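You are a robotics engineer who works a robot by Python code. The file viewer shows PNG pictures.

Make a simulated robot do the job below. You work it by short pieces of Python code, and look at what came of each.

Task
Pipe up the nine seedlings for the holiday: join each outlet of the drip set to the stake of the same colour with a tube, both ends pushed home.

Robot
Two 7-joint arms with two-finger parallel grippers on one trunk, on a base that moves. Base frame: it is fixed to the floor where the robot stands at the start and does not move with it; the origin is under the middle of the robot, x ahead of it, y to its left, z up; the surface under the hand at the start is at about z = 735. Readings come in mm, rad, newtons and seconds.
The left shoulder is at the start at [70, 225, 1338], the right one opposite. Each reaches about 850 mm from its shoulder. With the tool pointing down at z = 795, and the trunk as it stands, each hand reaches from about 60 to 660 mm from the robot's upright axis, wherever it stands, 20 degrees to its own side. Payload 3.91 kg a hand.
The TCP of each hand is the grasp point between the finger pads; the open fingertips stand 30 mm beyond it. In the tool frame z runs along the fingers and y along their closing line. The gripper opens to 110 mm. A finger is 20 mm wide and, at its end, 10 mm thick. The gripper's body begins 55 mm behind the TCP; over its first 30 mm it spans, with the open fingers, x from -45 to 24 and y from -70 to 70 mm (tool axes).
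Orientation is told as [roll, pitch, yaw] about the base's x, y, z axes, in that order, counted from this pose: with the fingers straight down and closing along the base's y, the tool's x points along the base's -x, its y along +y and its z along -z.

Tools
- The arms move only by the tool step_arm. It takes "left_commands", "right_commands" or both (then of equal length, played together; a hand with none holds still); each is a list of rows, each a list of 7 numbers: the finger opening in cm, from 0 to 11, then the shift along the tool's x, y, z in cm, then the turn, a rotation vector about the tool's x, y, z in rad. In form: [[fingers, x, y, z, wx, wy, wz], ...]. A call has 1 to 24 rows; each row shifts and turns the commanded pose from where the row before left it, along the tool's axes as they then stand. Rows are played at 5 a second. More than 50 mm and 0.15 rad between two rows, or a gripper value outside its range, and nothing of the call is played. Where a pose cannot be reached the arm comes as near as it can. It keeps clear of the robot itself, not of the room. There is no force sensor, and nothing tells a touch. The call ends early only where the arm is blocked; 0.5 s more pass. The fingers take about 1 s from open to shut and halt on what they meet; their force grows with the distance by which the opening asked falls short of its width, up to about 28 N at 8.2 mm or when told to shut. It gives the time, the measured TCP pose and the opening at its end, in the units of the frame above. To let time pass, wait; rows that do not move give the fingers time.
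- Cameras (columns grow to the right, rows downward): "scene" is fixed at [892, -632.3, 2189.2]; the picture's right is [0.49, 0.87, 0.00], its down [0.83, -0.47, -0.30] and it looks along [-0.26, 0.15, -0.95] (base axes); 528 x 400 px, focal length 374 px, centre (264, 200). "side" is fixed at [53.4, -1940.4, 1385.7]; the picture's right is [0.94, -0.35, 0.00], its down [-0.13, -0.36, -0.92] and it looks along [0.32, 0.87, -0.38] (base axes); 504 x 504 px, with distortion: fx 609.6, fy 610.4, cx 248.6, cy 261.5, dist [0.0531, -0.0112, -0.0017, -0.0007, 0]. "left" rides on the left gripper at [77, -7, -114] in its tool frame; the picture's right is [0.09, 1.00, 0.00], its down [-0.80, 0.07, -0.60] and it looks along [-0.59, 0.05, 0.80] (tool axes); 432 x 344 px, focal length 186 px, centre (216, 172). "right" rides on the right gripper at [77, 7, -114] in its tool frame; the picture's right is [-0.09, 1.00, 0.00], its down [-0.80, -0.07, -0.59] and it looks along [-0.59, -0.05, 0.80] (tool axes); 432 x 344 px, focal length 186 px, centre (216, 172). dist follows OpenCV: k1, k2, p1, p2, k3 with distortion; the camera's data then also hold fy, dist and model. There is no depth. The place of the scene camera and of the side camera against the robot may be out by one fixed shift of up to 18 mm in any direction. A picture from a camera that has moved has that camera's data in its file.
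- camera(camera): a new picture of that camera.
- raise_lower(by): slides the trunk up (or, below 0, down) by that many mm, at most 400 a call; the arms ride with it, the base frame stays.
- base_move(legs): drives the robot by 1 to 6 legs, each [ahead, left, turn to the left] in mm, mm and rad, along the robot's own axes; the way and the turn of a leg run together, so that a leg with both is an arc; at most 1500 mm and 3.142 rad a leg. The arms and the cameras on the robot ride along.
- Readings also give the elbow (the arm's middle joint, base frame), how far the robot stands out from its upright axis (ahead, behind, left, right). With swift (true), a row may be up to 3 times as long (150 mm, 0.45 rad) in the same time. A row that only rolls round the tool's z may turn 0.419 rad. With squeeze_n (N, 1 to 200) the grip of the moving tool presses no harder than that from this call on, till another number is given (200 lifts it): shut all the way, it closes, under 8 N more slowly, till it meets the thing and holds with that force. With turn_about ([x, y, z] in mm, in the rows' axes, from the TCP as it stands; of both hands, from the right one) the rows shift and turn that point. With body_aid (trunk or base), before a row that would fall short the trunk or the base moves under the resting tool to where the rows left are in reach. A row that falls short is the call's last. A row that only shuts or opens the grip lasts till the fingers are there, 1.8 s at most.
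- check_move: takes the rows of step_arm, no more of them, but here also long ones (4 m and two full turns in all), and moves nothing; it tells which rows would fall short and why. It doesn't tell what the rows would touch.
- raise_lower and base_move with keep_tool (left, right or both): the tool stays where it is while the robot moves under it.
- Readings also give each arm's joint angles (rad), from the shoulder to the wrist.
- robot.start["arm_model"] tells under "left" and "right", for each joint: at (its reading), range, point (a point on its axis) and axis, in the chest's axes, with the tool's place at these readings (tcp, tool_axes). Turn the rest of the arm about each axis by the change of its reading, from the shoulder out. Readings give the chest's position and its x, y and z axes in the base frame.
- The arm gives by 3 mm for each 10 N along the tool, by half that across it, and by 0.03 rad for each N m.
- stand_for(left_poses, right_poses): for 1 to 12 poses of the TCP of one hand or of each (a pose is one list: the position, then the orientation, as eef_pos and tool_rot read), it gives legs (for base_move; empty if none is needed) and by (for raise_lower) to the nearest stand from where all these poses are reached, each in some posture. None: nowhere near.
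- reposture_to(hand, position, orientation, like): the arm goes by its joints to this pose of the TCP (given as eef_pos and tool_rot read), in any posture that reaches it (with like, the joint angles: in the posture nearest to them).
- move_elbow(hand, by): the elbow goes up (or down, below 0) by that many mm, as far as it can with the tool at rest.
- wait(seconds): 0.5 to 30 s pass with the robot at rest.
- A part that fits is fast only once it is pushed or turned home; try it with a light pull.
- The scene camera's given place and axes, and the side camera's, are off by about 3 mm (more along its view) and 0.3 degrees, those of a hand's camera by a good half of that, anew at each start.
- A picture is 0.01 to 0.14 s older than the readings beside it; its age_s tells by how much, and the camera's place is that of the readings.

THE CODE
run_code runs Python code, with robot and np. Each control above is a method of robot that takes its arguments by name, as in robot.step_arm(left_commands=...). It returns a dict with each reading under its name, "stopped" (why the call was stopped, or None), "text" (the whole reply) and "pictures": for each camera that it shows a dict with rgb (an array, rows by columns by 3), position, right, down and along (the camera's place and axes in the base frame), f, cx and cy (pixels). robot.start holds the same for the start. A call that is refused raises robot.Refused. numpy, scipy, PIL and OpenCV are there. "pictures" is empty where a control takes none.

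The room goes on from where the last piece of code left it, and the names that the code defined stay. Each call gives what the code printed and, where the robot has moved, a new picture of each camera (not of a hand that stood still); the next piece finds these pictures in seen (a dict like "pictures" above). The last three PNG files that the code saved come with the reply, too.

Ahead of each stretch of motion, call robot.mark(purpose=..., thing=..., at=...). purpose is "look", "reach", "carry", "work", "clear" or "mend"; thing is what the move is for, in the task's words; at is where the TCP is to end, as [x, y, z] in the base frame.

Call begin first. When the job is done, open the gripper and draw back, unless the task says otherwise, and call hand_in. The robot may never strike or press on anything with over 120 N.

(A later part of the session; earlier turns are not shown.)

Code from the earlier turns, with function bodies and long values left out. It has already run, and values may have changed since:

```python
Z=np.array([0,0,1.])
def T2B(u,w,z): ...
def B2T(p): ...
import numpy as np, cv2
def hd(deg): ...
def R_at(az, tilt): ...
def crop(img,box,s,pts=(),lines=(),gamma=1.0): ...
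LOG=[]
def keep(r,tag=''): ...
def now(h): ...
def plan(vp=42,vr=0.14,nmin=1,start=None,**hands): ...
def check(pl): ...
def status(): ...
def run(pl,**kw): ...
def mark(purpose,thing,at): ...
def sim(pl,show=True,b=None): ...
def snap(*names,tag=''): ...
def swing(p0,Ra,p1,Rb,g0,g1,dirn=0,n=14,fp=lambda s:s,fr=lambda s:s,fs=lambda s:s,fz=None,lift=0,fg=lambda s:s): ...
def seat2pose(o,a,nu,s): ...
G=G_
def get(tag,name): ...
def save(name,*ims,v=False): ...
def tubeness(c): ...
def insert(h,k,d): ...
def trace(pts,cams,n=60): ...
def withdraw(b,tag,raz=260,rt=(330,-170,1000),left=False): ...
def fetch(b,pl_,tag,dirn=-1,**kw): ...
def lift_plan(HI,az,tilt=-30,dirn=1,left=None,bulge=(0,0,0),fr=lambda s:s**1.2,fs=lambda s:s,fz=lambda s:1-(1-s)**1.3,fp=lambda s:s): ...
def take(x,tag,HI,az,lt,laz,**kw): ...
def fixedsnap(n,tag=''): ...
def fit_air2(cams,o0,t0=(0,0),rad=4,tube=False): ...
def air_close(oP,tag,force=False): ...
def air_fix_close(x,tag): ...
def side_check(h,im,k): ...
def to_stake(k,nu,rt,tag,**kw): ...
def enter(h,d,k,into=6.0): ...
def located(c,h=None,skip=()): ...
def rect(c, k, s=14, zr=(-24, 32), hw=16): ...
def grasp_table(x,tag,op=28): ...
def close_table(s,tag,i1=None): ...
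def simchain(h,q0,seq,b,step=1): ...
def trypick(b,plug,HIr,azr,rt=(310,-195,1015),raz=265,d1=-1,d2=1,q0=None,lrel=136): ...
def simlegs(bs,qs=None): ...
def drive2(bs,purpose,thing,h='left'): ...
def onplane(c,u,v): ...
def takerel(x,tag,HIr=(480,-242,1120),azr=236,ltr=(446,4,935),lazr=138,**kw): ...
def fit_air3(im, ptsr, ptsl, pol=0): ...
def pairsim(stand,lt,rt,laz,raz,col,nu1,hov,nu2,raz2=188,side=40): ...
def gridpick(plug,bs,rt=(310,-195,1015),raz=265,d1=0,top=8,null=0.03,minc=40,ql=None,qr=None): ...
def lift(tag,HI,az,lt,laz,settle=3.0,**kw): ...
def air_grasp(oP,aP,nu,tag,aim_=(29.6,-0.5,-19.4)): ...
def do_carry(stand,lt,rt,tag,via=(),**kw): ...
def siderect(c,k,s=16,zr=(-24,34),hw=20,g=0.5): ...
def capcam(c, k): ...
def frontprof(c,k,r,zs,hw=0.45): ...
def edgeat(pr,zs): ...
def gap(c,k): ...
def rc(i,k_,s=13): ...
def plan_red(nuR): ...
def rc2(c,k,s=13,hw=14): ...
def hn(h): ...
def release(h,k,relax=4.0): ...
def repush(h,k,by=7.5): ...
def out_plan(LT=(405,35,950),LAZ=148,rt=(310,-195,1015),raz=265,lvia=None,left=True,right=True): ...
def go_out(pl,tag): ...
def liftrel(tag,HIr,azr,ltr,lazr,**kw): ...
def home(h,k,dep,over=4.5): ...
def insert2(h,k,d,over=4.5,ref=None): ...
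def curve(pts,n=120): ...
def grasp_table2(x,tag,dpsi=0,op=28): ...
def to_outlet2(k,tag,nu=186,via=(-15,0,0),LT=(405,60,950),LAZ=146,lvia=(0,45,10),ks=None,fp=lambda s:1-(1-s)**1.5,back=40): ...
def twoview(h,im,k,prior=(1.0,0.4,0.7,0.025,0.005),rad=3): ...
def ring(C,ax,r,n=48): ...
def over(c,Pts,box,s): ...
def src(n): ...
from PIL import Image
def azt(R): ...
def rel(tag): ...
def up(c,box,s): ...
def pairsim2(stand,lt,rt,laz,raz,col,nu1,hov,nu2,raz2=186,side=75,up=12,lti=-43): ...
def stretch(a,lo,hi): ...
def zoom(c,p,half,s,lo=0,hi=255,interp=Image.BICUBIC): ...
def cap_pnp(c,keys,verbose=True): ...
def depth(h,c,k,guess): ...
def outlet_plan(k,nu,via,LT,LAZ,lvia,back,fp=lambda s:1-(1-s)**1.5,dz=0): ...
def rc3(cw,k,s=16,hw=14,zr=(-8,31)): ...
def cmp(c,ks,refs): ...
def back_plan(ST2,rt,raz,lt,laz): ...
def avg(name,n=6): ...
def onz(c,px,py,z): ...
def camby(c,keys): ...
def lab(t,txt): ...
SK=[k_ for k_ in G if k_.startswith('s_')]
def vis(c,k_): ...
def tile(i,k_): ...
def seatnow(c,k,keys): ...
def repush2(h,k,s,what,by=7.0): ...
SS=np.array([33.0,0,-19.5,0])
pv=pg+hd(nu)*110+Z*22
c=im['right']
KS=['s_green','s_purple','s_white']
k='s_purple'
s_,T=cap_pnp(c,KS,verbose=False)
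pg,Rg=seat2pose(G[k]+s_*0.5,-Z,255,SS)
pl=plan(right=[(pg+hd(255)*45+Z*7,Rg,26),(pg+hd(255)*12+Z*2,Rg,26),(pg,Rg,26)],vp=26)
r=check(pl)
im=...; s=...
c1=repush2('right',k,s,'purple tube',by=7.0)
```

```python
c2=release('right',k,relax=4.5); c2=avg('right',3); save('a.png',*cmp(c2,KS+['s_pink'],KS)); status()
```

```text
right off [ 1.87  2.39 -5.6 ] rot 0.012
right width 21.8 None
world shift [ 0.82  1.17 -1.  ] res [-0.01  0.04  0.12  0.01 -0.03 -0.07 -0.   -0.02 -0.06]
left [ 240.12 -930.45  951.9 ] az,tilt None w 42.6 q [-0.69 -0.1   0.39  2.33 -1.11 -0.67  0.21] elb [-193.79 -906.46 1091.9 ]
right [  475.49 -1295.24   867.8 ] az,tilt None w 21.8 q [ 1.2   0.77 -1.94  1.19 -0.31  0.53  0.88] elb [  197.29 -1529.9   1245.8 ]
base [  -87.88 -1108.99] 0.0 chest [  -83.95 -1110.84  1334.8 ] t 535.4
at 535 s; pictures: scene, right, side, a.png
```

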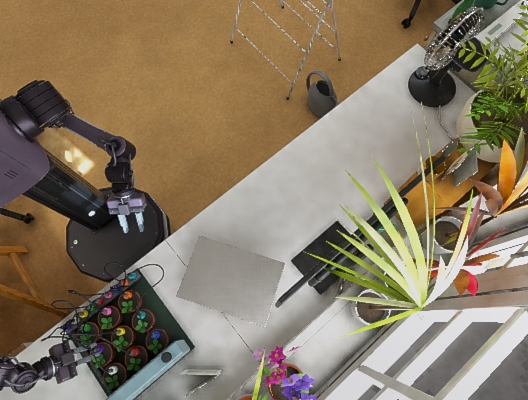

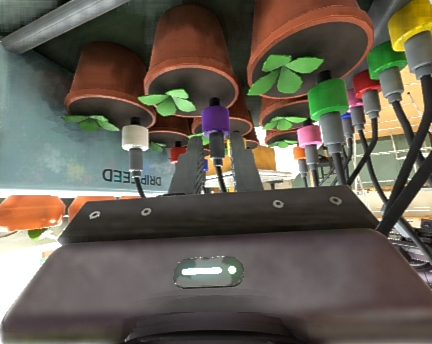

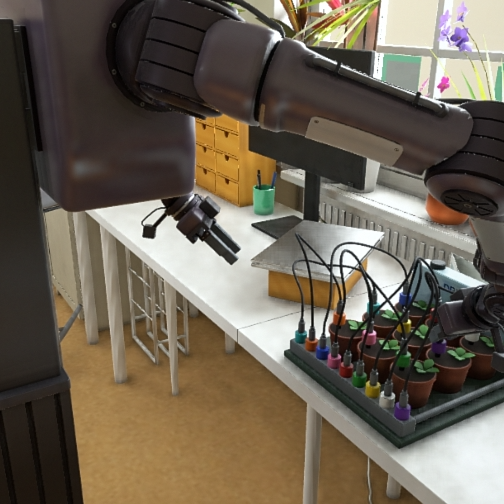

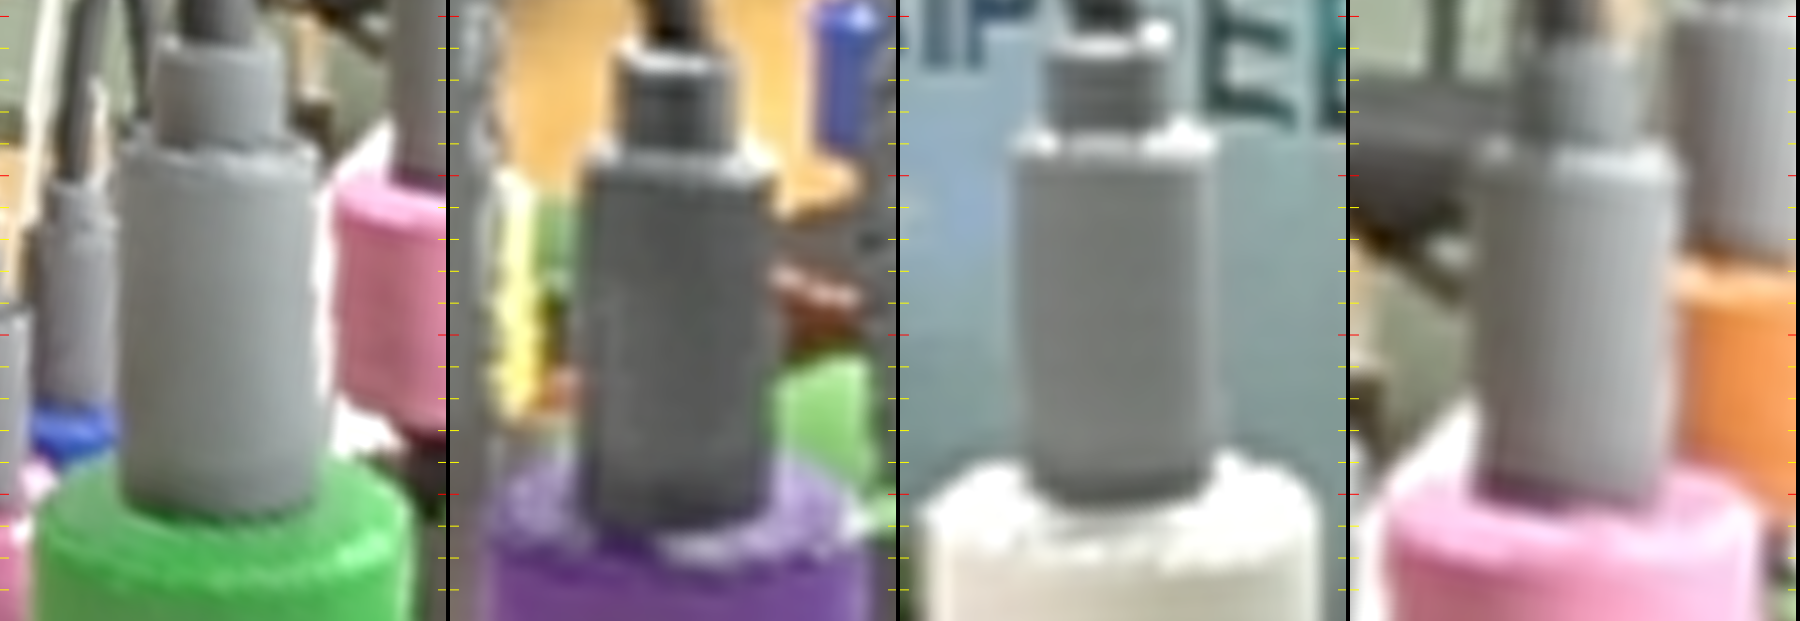

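```python
k='s_white'; nu=250
pg,Rg=seat2pose(G[k]+s_*0.5,-Z,nu,SS); p,R=now('right'); p1=p+hn('right')*42+Z*8; pv=pg+hd(nu)*42+Z*6
w=swing(p1,R,pv,Rg,24,26,n=6); w=[(q+hd(252)*14*np.sin(np.pi*(i+1)/6),Rq,g) for i,(q,Rq,g) in enumerate(w)]
pl=plan(right=[(p1,R,24)]+w+[(pg+hd(nu)*12+Z*2,Rg,26),(pg,Rg,26)],vp=28); sim(pl); r=check(pl)
print([np.round(B2T(s[0])).astype(int).tolist() for s in pl['right'][1]])
```

```text
right 7 rows; err 0.0 margin 0.64 camgap 167 q [ 1.15  0.49 -1.79  0.67 -0.48  0.68  0.82] near {'tank': 21, 'set': 52, 'tubes': -48, 'printer': 65}
arm gap 330
every row is in reach
[[472, -1310, 871], [473, -1336, 875], [497, -1346, 877], [524, -1342, 878], [546, -1325, 877], [555, -1305, 874], [558, -1295, 872]]
at 535 s; pictures: scene, side
```

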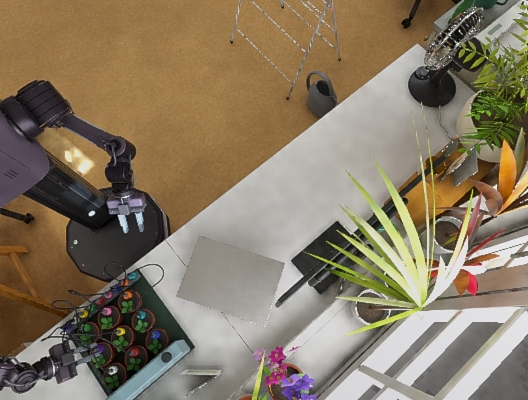

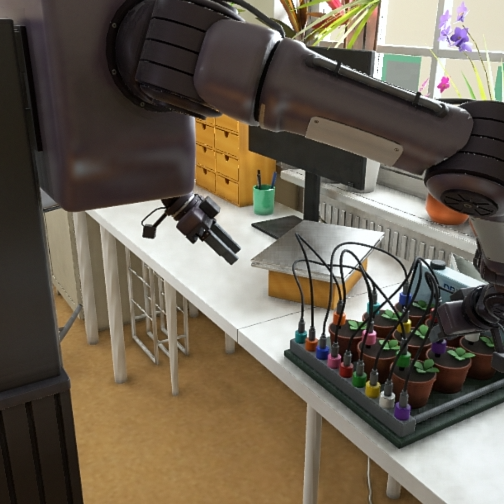

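```python
mark('mend','white tube',pg); run(pl); im=snap('right','side',tag='fixw0'); c0=im['right']
KW=['s_purple','s_white','s_yellow','s_green']; s=seatnow(c0,k,KW); T0=cmp(c0,['s_purple','s_white'],KW)
if 31<s[0]<35.5 and abs(s[1])<3 and -22.5<s[2]<-17:
    c1=repush2('right',k,s,'white tube',by=7.0); save('a.png',*T0,*cmp(c1,['s_purple','s_white'],KW))
else: save('a.png',*T0)
status()
```

```text
right off [-0.47  1.62  0.15] rot 0.006
world shift [0.47 0.09 0.37] res [-0.11 -0.08 -0.07  0.15 -0.05 -0.05 -0.18 -0.05  0.01  0.11  0.2   0.14]
s_white socket in the hand [ 32.87  -2.02 -18.1 ]
world shift [0.47 0.09 0.37] res [-0.11 -0.08 -0.07  0.15 -0.05 -0.05 -0.18 -0.05  0.01  0.11  0.2   0.14]
right off [ 0.46 -0.81  0.  ] rot 0.002
right width 11.5 None
right off [ 0.04 -2.66  7.2 ] rot 0.003
moved [ 0.83 -0.46  0.2 ]
world shift [0.56 0.31 0.26] res [-0.22 -0.09  0.    0.23 -0.11 -0.17 -0.23 -0.04  0.12  0.19  0.27  0.1 ]
left [ 238.38 -931.04  951.  ] az,tilt None w 42.6 q [-0.69 -0.09  0.39  2.33 -1.11 -0.67  0.21] elb [-192.54 -903.54 1090.9 ]
right [  559.29 -1294.21   871.5 ] az,tilt None w 11.5 q [ 1.18  0.5  -1.89  0.71 -0.37  0.71  0.92] elb [  234.   -1459.83  1224.9 ]
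base [  -87.99 -1109.07] 0.0 chest [  -86.35 -1110.08  1335.5 ] t 540.4
at 540 s; pictures: scene, right, side, a.png
```

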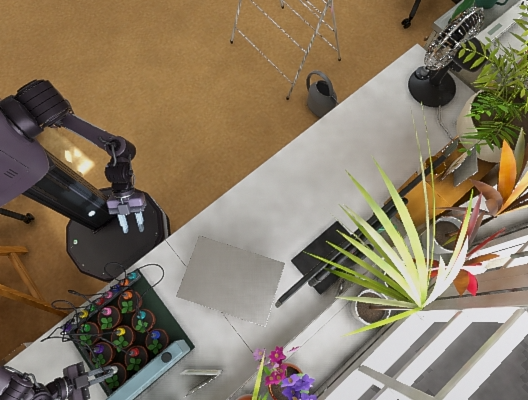

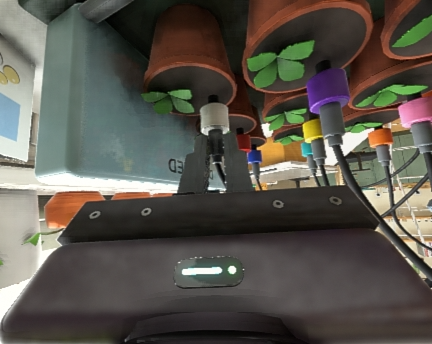

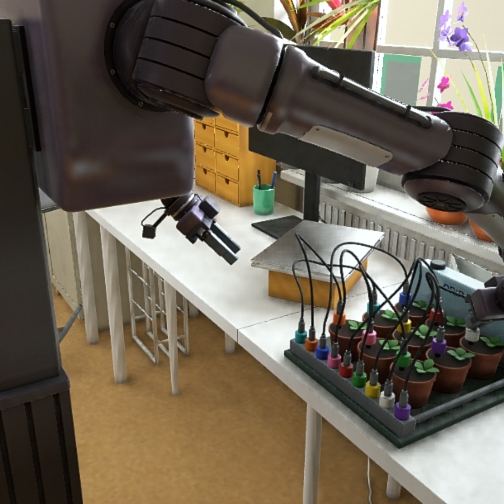

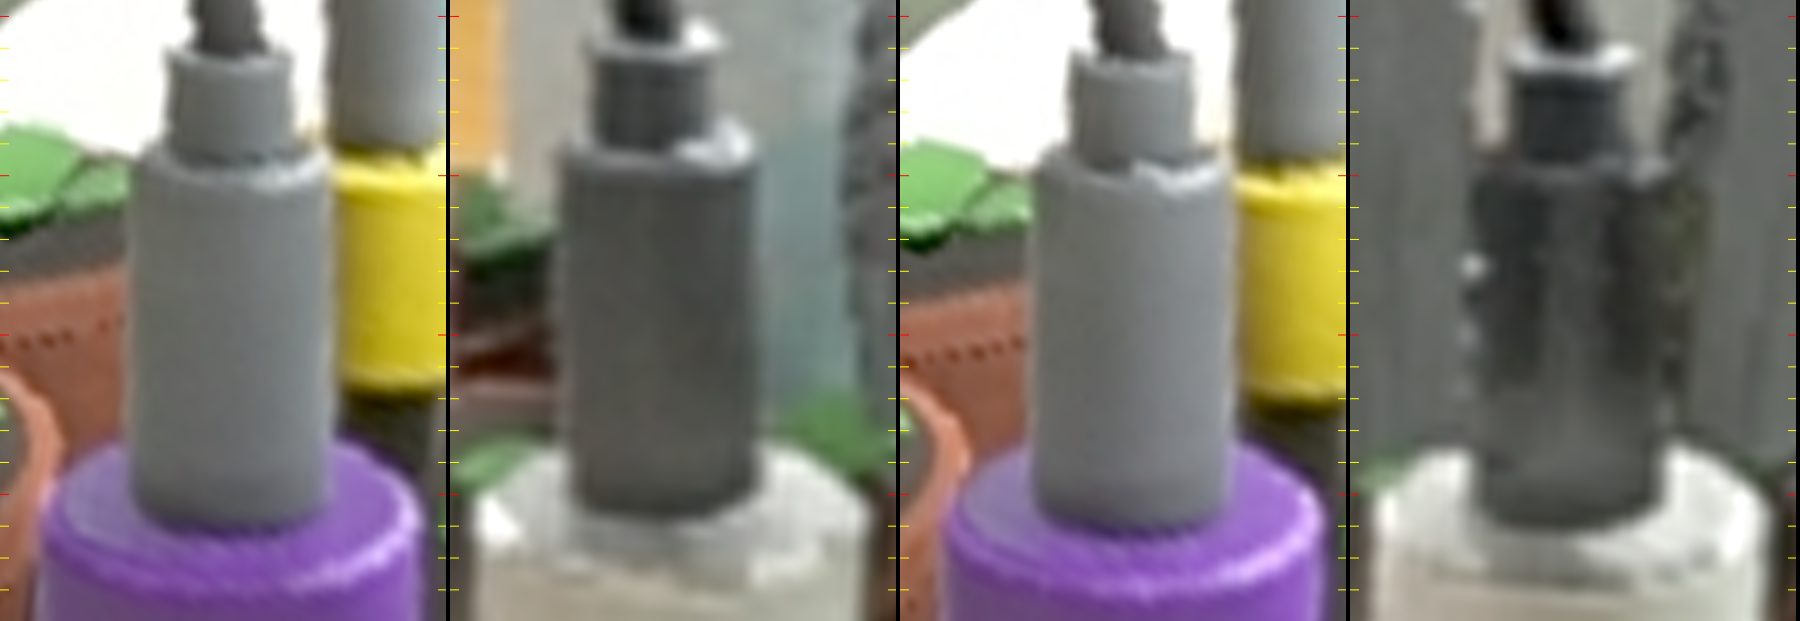

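```python
c2=release('right',k,relax=6.0); c2=avg('right',3)
def own(c,k_,txt):
    cw=capcam(camby(c,[q for q in SK if vis(c,q)] or [k_]),k_)[0]; v=c['position']-G[k_]
    return lab(rc3(cw,k_,s=14,hw=13),'%s %s %d %d'%(txt,k_[2:5],np.linalg.norm(v),np.degrees(np.arcsin(v[2]/np.linalg.norm(v)))))
cp0=get('fixp0','right'); cw0=get('fixw0','right'); rels=[q for q in LOG if q['tag']=='rel' and q['name']=='right']
save('a.png',own(cp0,'s_green','p0'),own(rels[-2],'s_green','prel'),own(cw0,'s_purple','w0'),own(c2,'s_purple','wrel'),own(c2,'s_white','wrel'))
save('b.png',own(cp0,'s_pink','p0'),own(rels[-2],'s_pink','prel'),own(c2,'s_pink','wrel'),own(c2,'s_yellow','wrel'),own(c2,'s_orange','wrel'))
```

```text
right off [ 2.29  2.4  -4.5 ] rot 0.000
right width 22.2 None
at 542 s; pictures: scene, right, side, a.png, b.png
```

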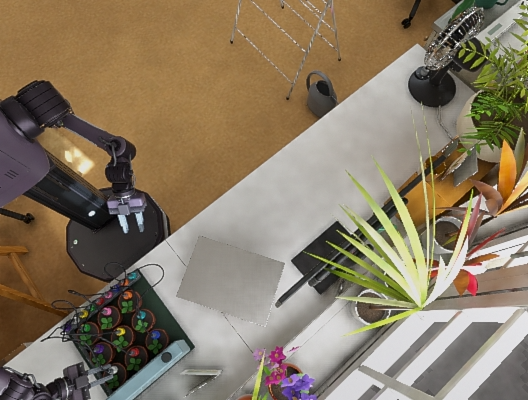

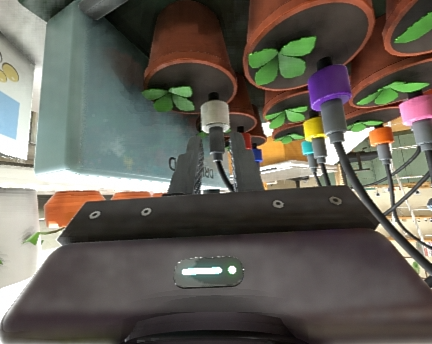

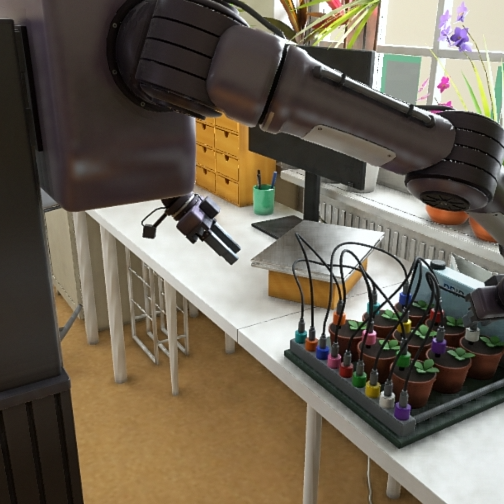

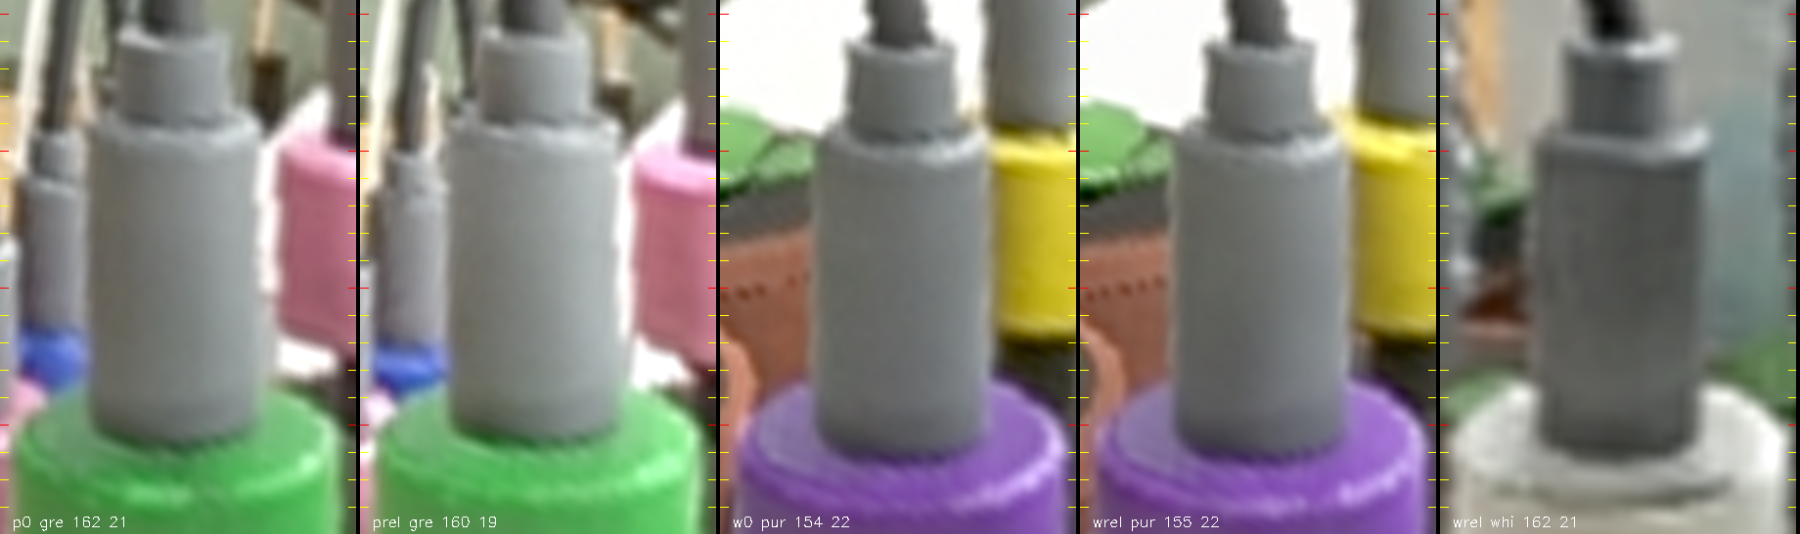

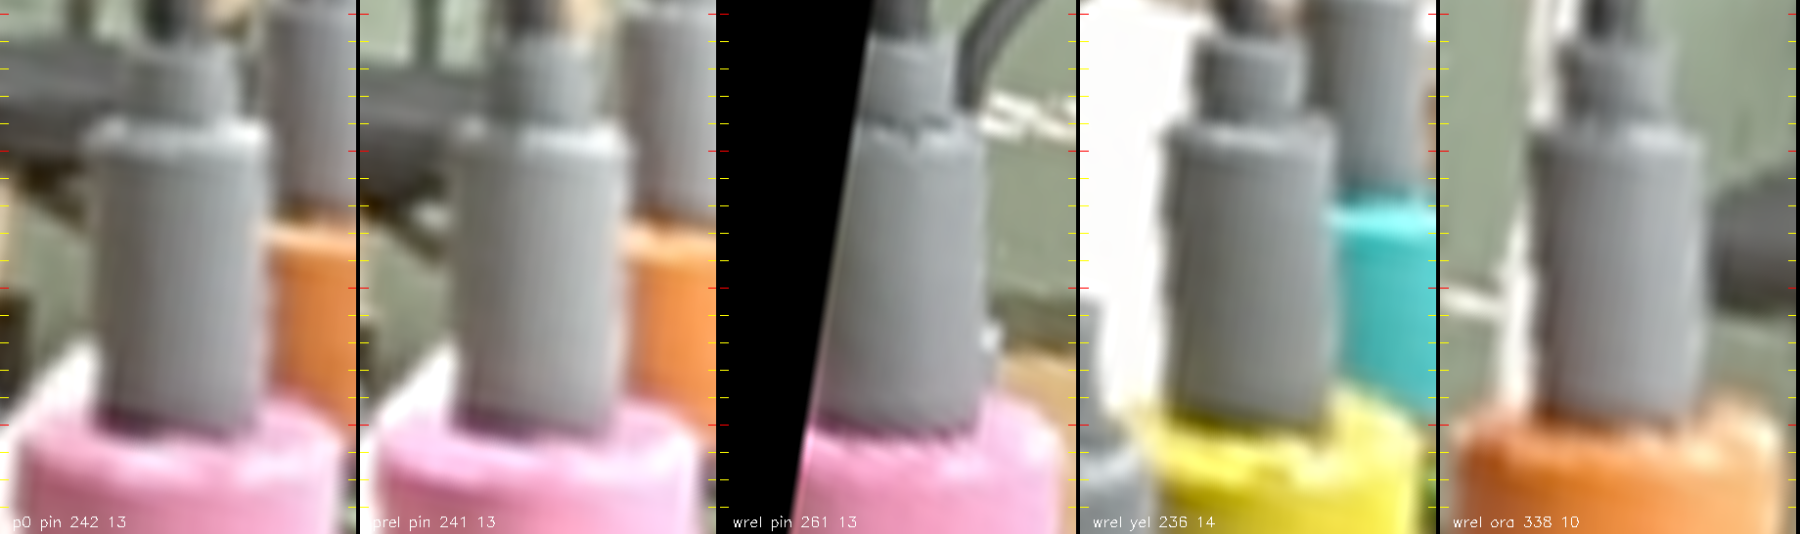

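```python
k='s_green'; nu=270
pg,Rg=seat2pose(G[k]+T2B(0,0.5,0),-Z,nu,SS); p,R=now('right'); p1=p+hn('right')*45+Z*8; pv=pg+hd(nu)*62+Z*8
w=swing(p1,R,pv,Rg,24,26,n=8); w=[(q+hd(265)*24*np.sin(np.pi*(i+1)/8),Rq,g) for i,(q,Rq,g) in enumerate(w)]
pl=plan(right=[(p1,R,24)]+w+[(pg+hd(nu)*30+Z*4,Rg,26),(pg+hd(nu)*10+Z*1.5,Rg,26),(pg,Rg,26)],vp=28); sim(pl); r=check(pl)
print([np.round(B2T(s[0])).astype(int).tolist() for s in pl['right'][1]])
```

```text
right 11 rows; err 0.0 margin 0.68 camgap 167 q [ 1.06  0.89 -1.68  1.33 -0.67  0.53  0.46] near {'tank': 25, 'set': 53, 'tubes': -48, 'printer': 47}
arm gap 330
every row is in reach
[[556, -1308, 876], [544, -1332, 880], [524, -1349, 881], [500, -1361, 881], [475, -1369, 881], [448, -1371, 880], [422, -1367, 880], [399, -1353, 879], [394, -1328, 876], [394, -1307, 873], [394, -1296, 872]]
at 542 s; pictures: scene, side
```

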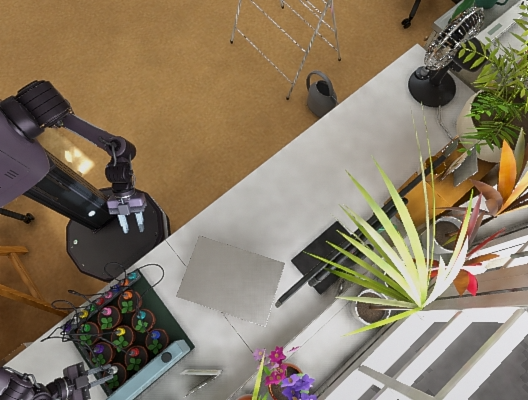

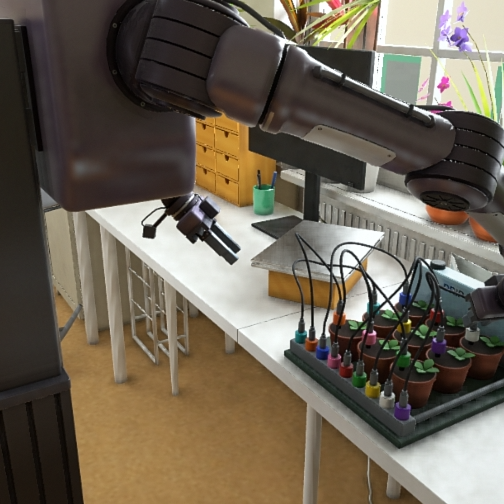

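```python
mark('mend','green tube',pg); run(pl); im=snap('right','side',tag='fixg0'); c0=im['right']
KG=['s_green','s_purple','o_white','o_yellow','o_green']; KG=[q for q in KG if vis(c0,q) or q==k]; print(KG)
s=seatnow(c0,k,KG); save('a.png',own(c0,'s_green','g0'),own(c0,'s_purple','g0'),own(c0,'s_white','g0')); save('b.png',crop(c0['rgb'],(20,20,420,200),4,gamma=0.75)[::-1,::-1]); status()
```

```text
right off [-1.48  0.78 -0.94] rot 0.005
['s_green', 's_purple', 'o_white', 'o_yellow', 'o_green']
world shift [-0.68  1.74 -0.21] res [ 0.05 -0.07 -0.19  0.01  0.03  0.08 -0.11 -0.04  0.04  0.06  0.06  0.04 -0.01  0.04  0.07]
s_green socket in the hand [ 32.26  -0.85 -19.97]
left [ 239.04 -930.25  949.5 ] az,tilt None w 42.6 q [-0.69 -0.09  0.39  2.33 -1.11 -0.67  0.21] elb [-195.11 -906.42 1092.2 ]
right [  392.21 -1295.14   871.  ] az,tilt None w 26.6 q [ 1.3   0.87 -2.09  1.4  -0.35  0.59  0.69] elb [  177.93 -1553.67  1269.2 ]
base [  -87.98 -1108.97] 0.0 chest [  -82.14 -1110.97  1334.4 ] t 544.5
at 544 s; pictures: scene, right, side, a.png, b.png
```

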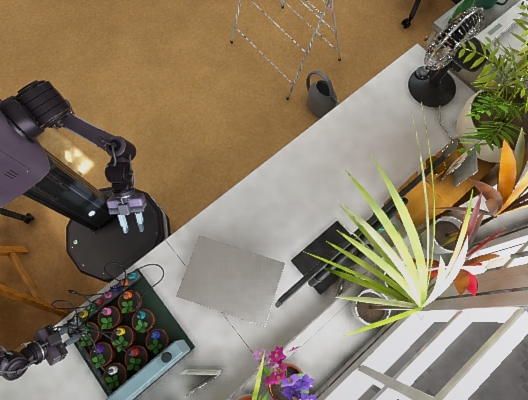

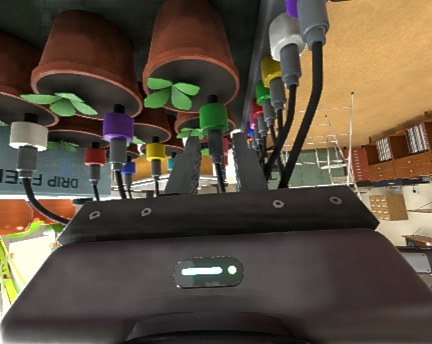

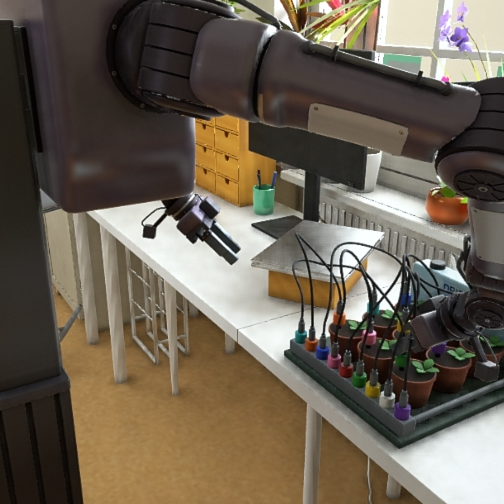

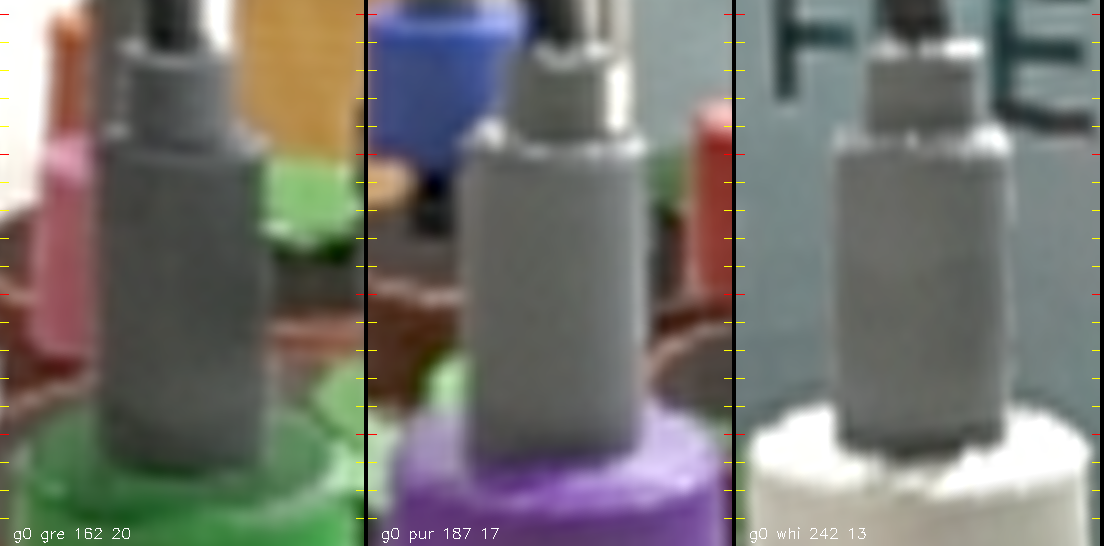

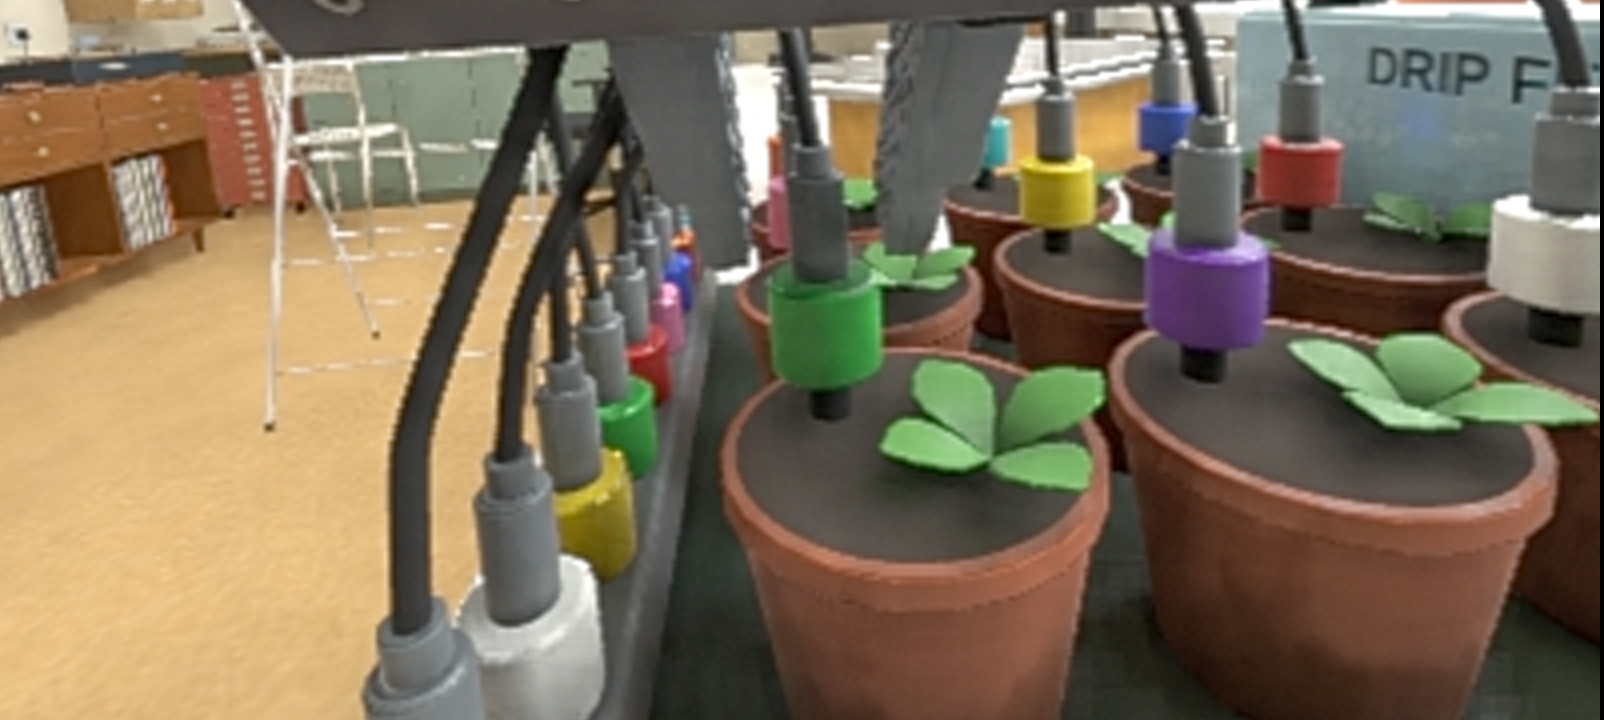

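```python
KG2=['s_purple','o_white','o_yellow','o_green','s_green']
T0=cmp(c0,['s_green','s_purple'],KG2)
c1=repush2('right',k,s,'green tube',by=7.0); T1=cmp(c1,['s_green'],KG2)
c2=release('right',k,relax=5.5); c2=avg('right',3); T2=cmp(c2,['s_green'],KG2)
save('a.png',T0[1],T0[0],T1[0],T2[0]); status()
```

```text
world shift [-0.68  1.74 -0.21] res [ 0.01  0.03  0.08 -0.11 -0.04  0.04  0.06  0.06  0.04 -0.01  0.04  0.07  0.05 -0.07 -0.19]
right off [ 0.64 -0.06 -0.3 ] rot 0.000
right width 11.9 None
right off [-0.08 -2.73  6.6 ] rot 0.012
moved [-0.07 -0.39 -0.4 ]
world shift [-0.27  1.06  0.25] res [-0.08  0.08  0.14 -0.08 -0.06 -0.01  0.02  0.04  0.04 -0.03 -0.01  0.01  0.15 -0.04 -0.15]
right off [ 1.07  4.28 -7.2 ] rot 0.011
right width 22.6 None
world shift [0.84 2.16 0.27] res [-0.03  0.04  0.09 -0.11 -0.06  0.01 -0.05  0.1   0.17  0.01  0.   -0.01  0.15 -0.06 -0.23]
left [ 239.33 -931.42  951.  ] az,tilt None w 42.6 q [-0.69 -0.09  0.39  2.33 -1.11 -0.67  0.21] elb [-194.14 -903.95 1092.8 ]
right [  394.5  -1293.22   869.1 ] az,tilt None w 22.6 q [ 1.29  0.87 -2.09  1.39 -0.36  0.59  0.69] elb [  182.67 -1553.33  1268.6 ]
base [  -87.98 -1108.97] 0.0 chest [  -83.12 -1111.3   1333.6 ] t 548.6
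at 549 s; pictures: scene, right, side, a.png
```

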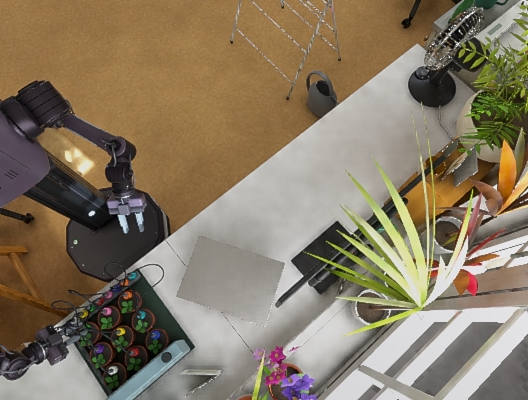

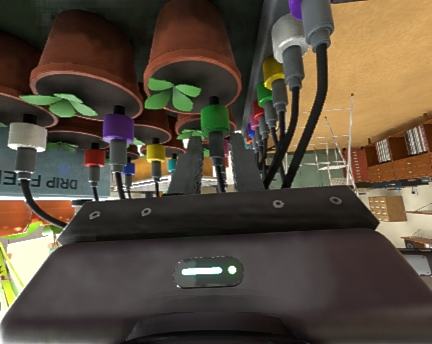

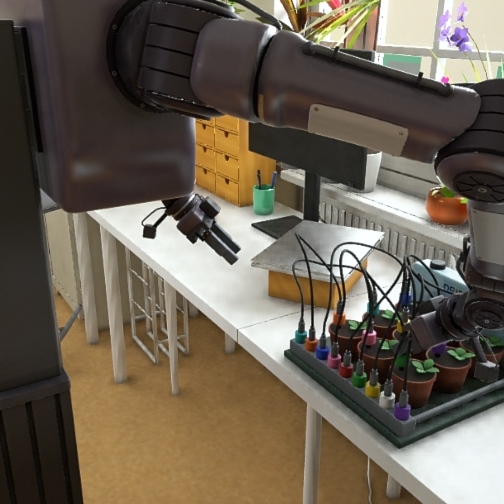

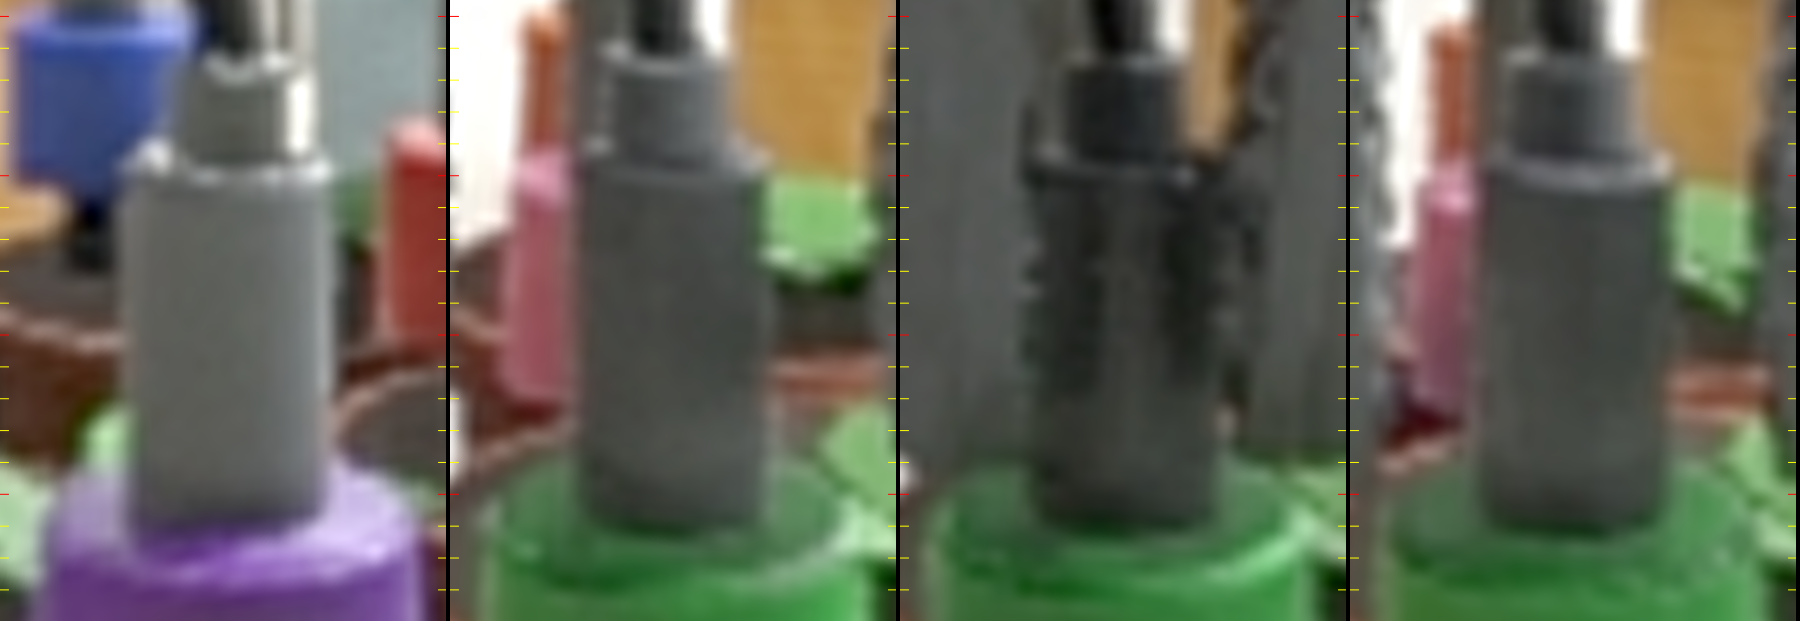

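```python
p,R=now('right'); p1=p+hn('right')*40+Z*7; p2=p+hn('right')*85+Z*18; pe=T2B(340,-1470,945)
pl=plan(right=[(p1,R,24),(p2,R,26)]+swing(p2,R,pe,R_at(245,-40),26,60,n=6),vp=36); sim(pl); r=check(pl)
if 'every row' in r['text']:
    mark('clear','tube',pe); run(pl); keep(robot.wait(seconds=1.5)); im=snap('right','left','side','scene',tag='final'); status()
    save('a.png',crop(im['side']['rgb'],(270,215,504,450),4,gamma=0.8),crop(im['scene']['rgb'],(30,245,200,400),6,gamma=0.75))
    save('b.png',crop(im['right']['rgb'],(90,0,400,200),3,gamma=0.75)[::-1,::-1],crop(im['left']['rgb'],(60,20,300,200),4,gamma=0.75)[::-1,::-1])
```

```text
right 8 rows; err 0.0 margin 0.51 camgap 169 q [ 1.17  1.49 -1.75  1.7  -0.57  0.46  0.7 ] near {'set': 53, 'tubes': -38, 'printer': 84}
arm gap 330
every row is in reach
right off [-0.91 -1.2  -0.9 ] rot 0.004
left [ 239.17 -931.7   950.9 ] az,tilt None w 42.6 q [-0.69 -0.1   0.39  2.32 -1.11 -0.67  0.2 ] elb [-195.6  -903.58 1093.5 ]
right [  338.79 -1471.14   943.8 ] az,tilt None w 59.3 q [ 1.47  1.49 -2.09  1.71 -0.52  0.47  0.72] elb [   20.88 -1632.63  1323.7 ]
base [  -87.98 -1108.97] 0.0 chest [  -84.83 -1112.3   1337.2 ] t 552.2
at 552 s; pictures: scene, right, side, a.png, b.png
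```

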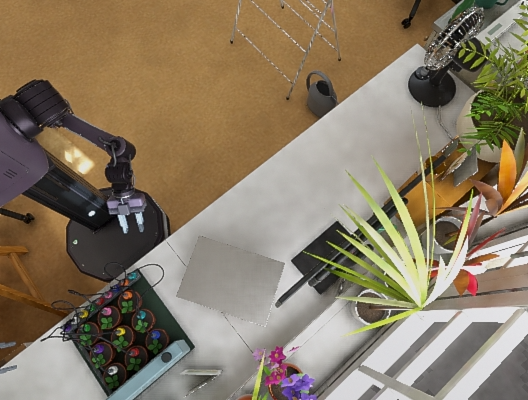

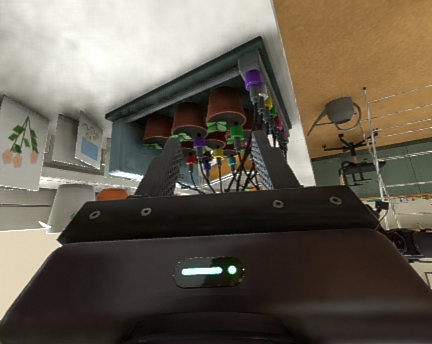

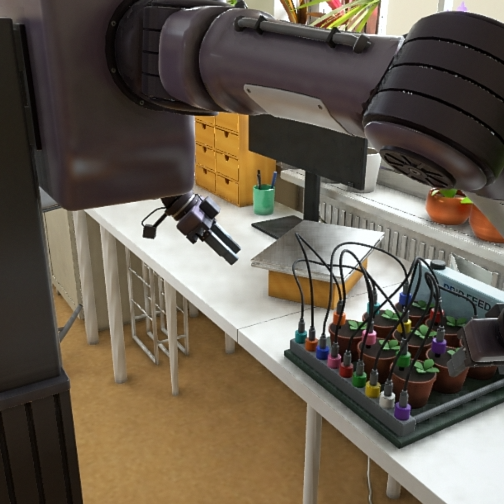

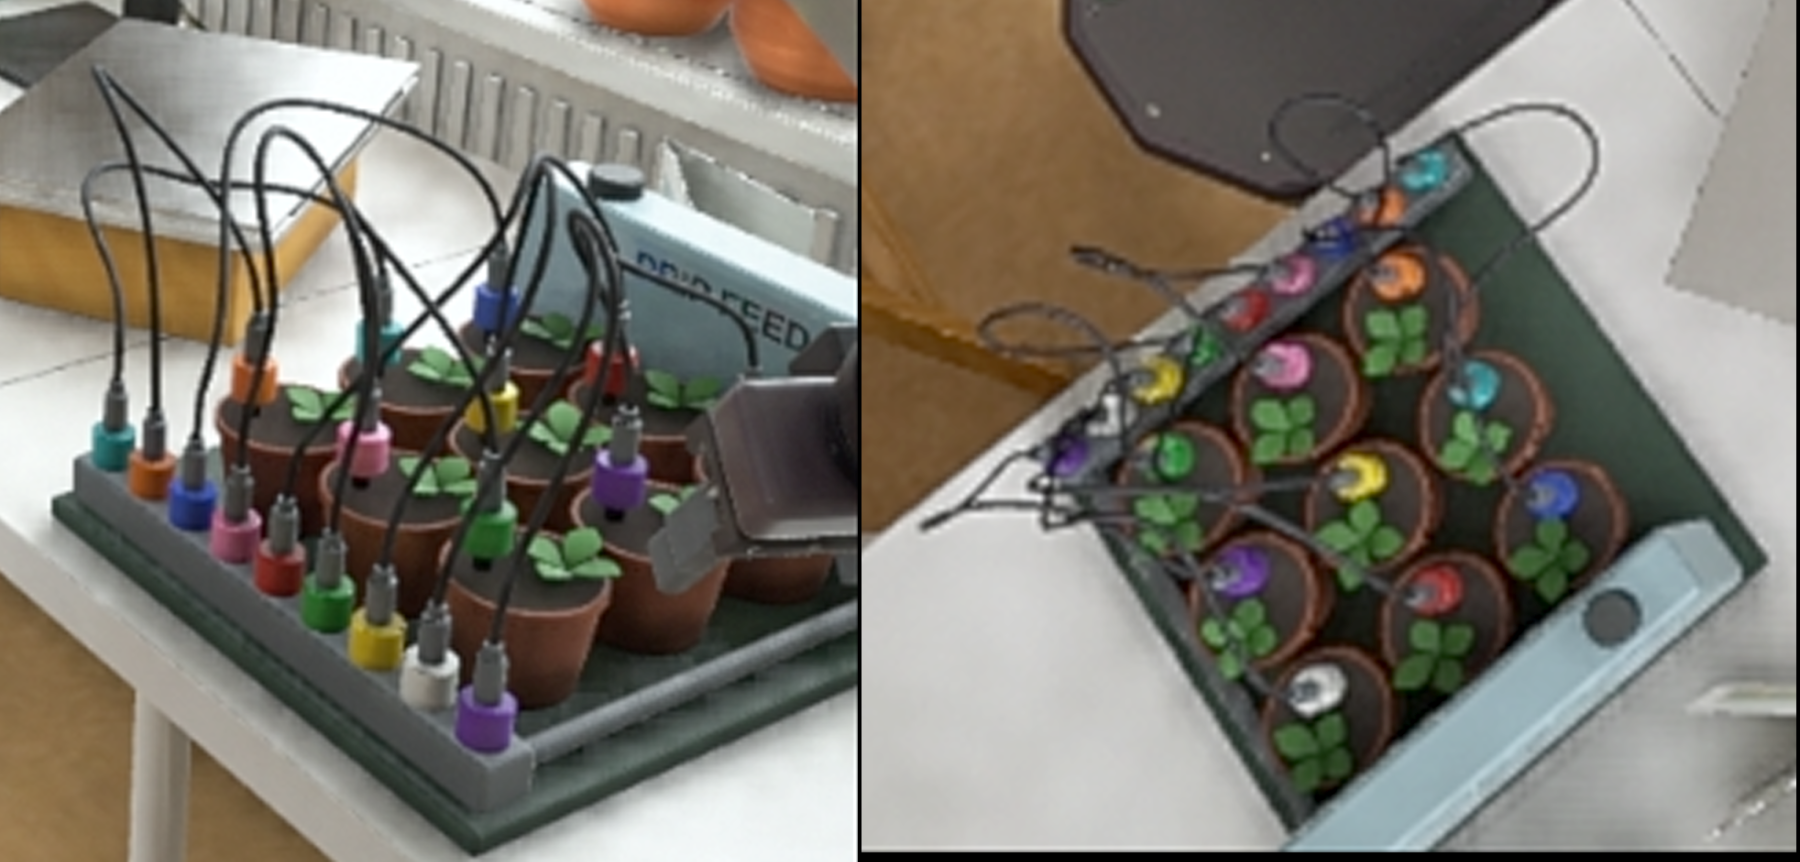

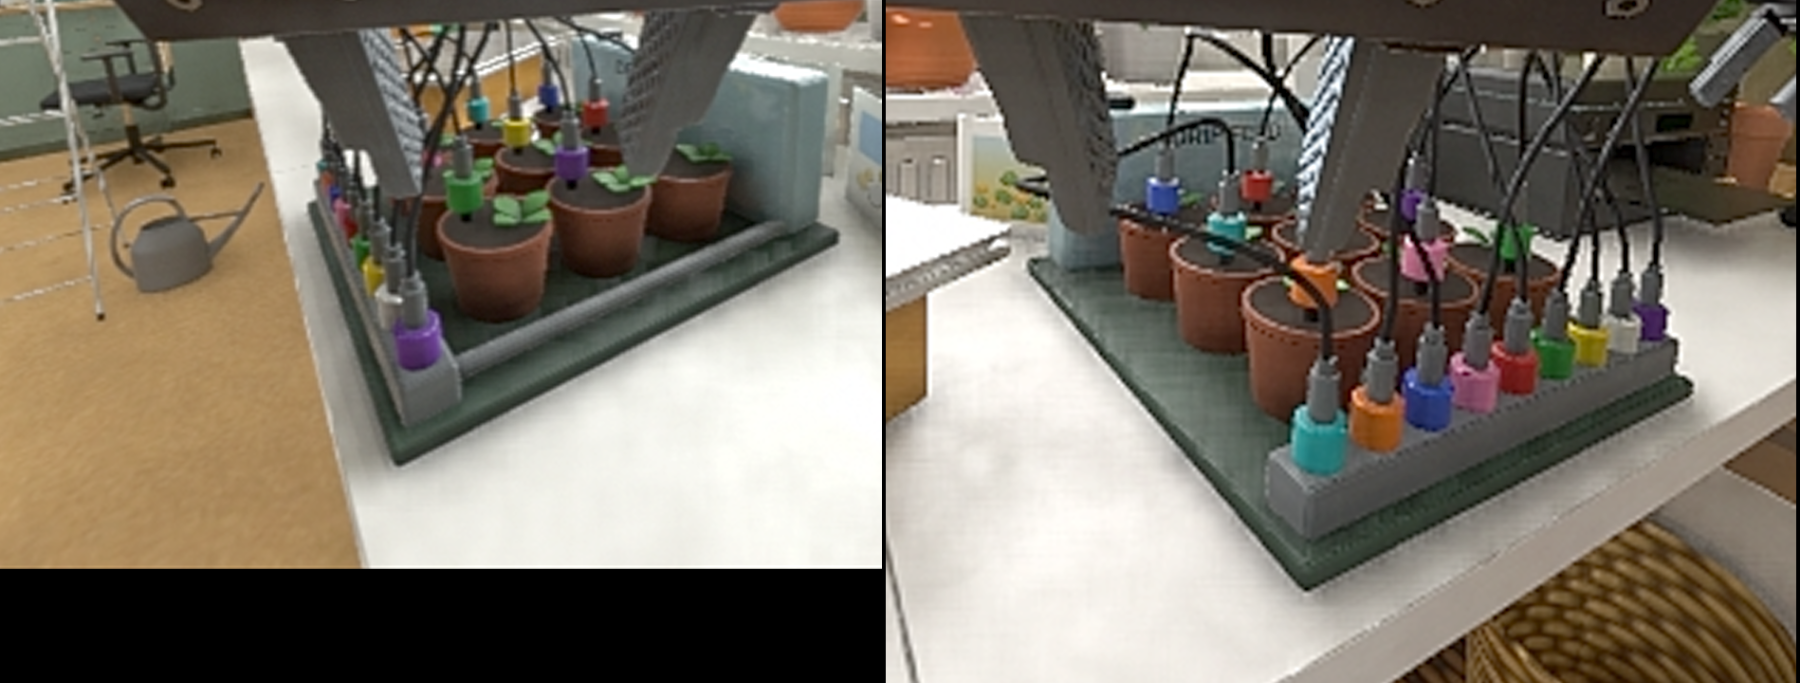

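```python
st=robot.start['pictures']
def pair(n):
    a=st[n]['rgb']; b=im[n]['rgb']; ga=cv2.GaussianBlur(a,(5,5),1.2).astype(float); gb=cv2.GaussianBlur(b,(5,5),1.2).astype(float); gb*=np.median(ga/np.maximum(gb,1))
    d=np.clip(np.abs(ga-gb).max(2)*3,0,255).astype(np.uint8); return np.hstack([a,b,np.dstack([d]*3)])
Image.fromarray(pair('scene')).save('a.png'); Image.fromarray(pair('side')).save('b.png')
cL=avg('left',3); ks=['o_teal','o_orange','o_blue','o_pink','o_red','o_green','o_yellow','o_white','o_purple']
cw=camby(cL,ks[:6]); Image.fromarray(np.hstack([rc3(cw,q,s=8,hw=11) for q in ks])).save('c.png')
```

```text
at 552 s; pictures: a.png, b.png, c.png
```

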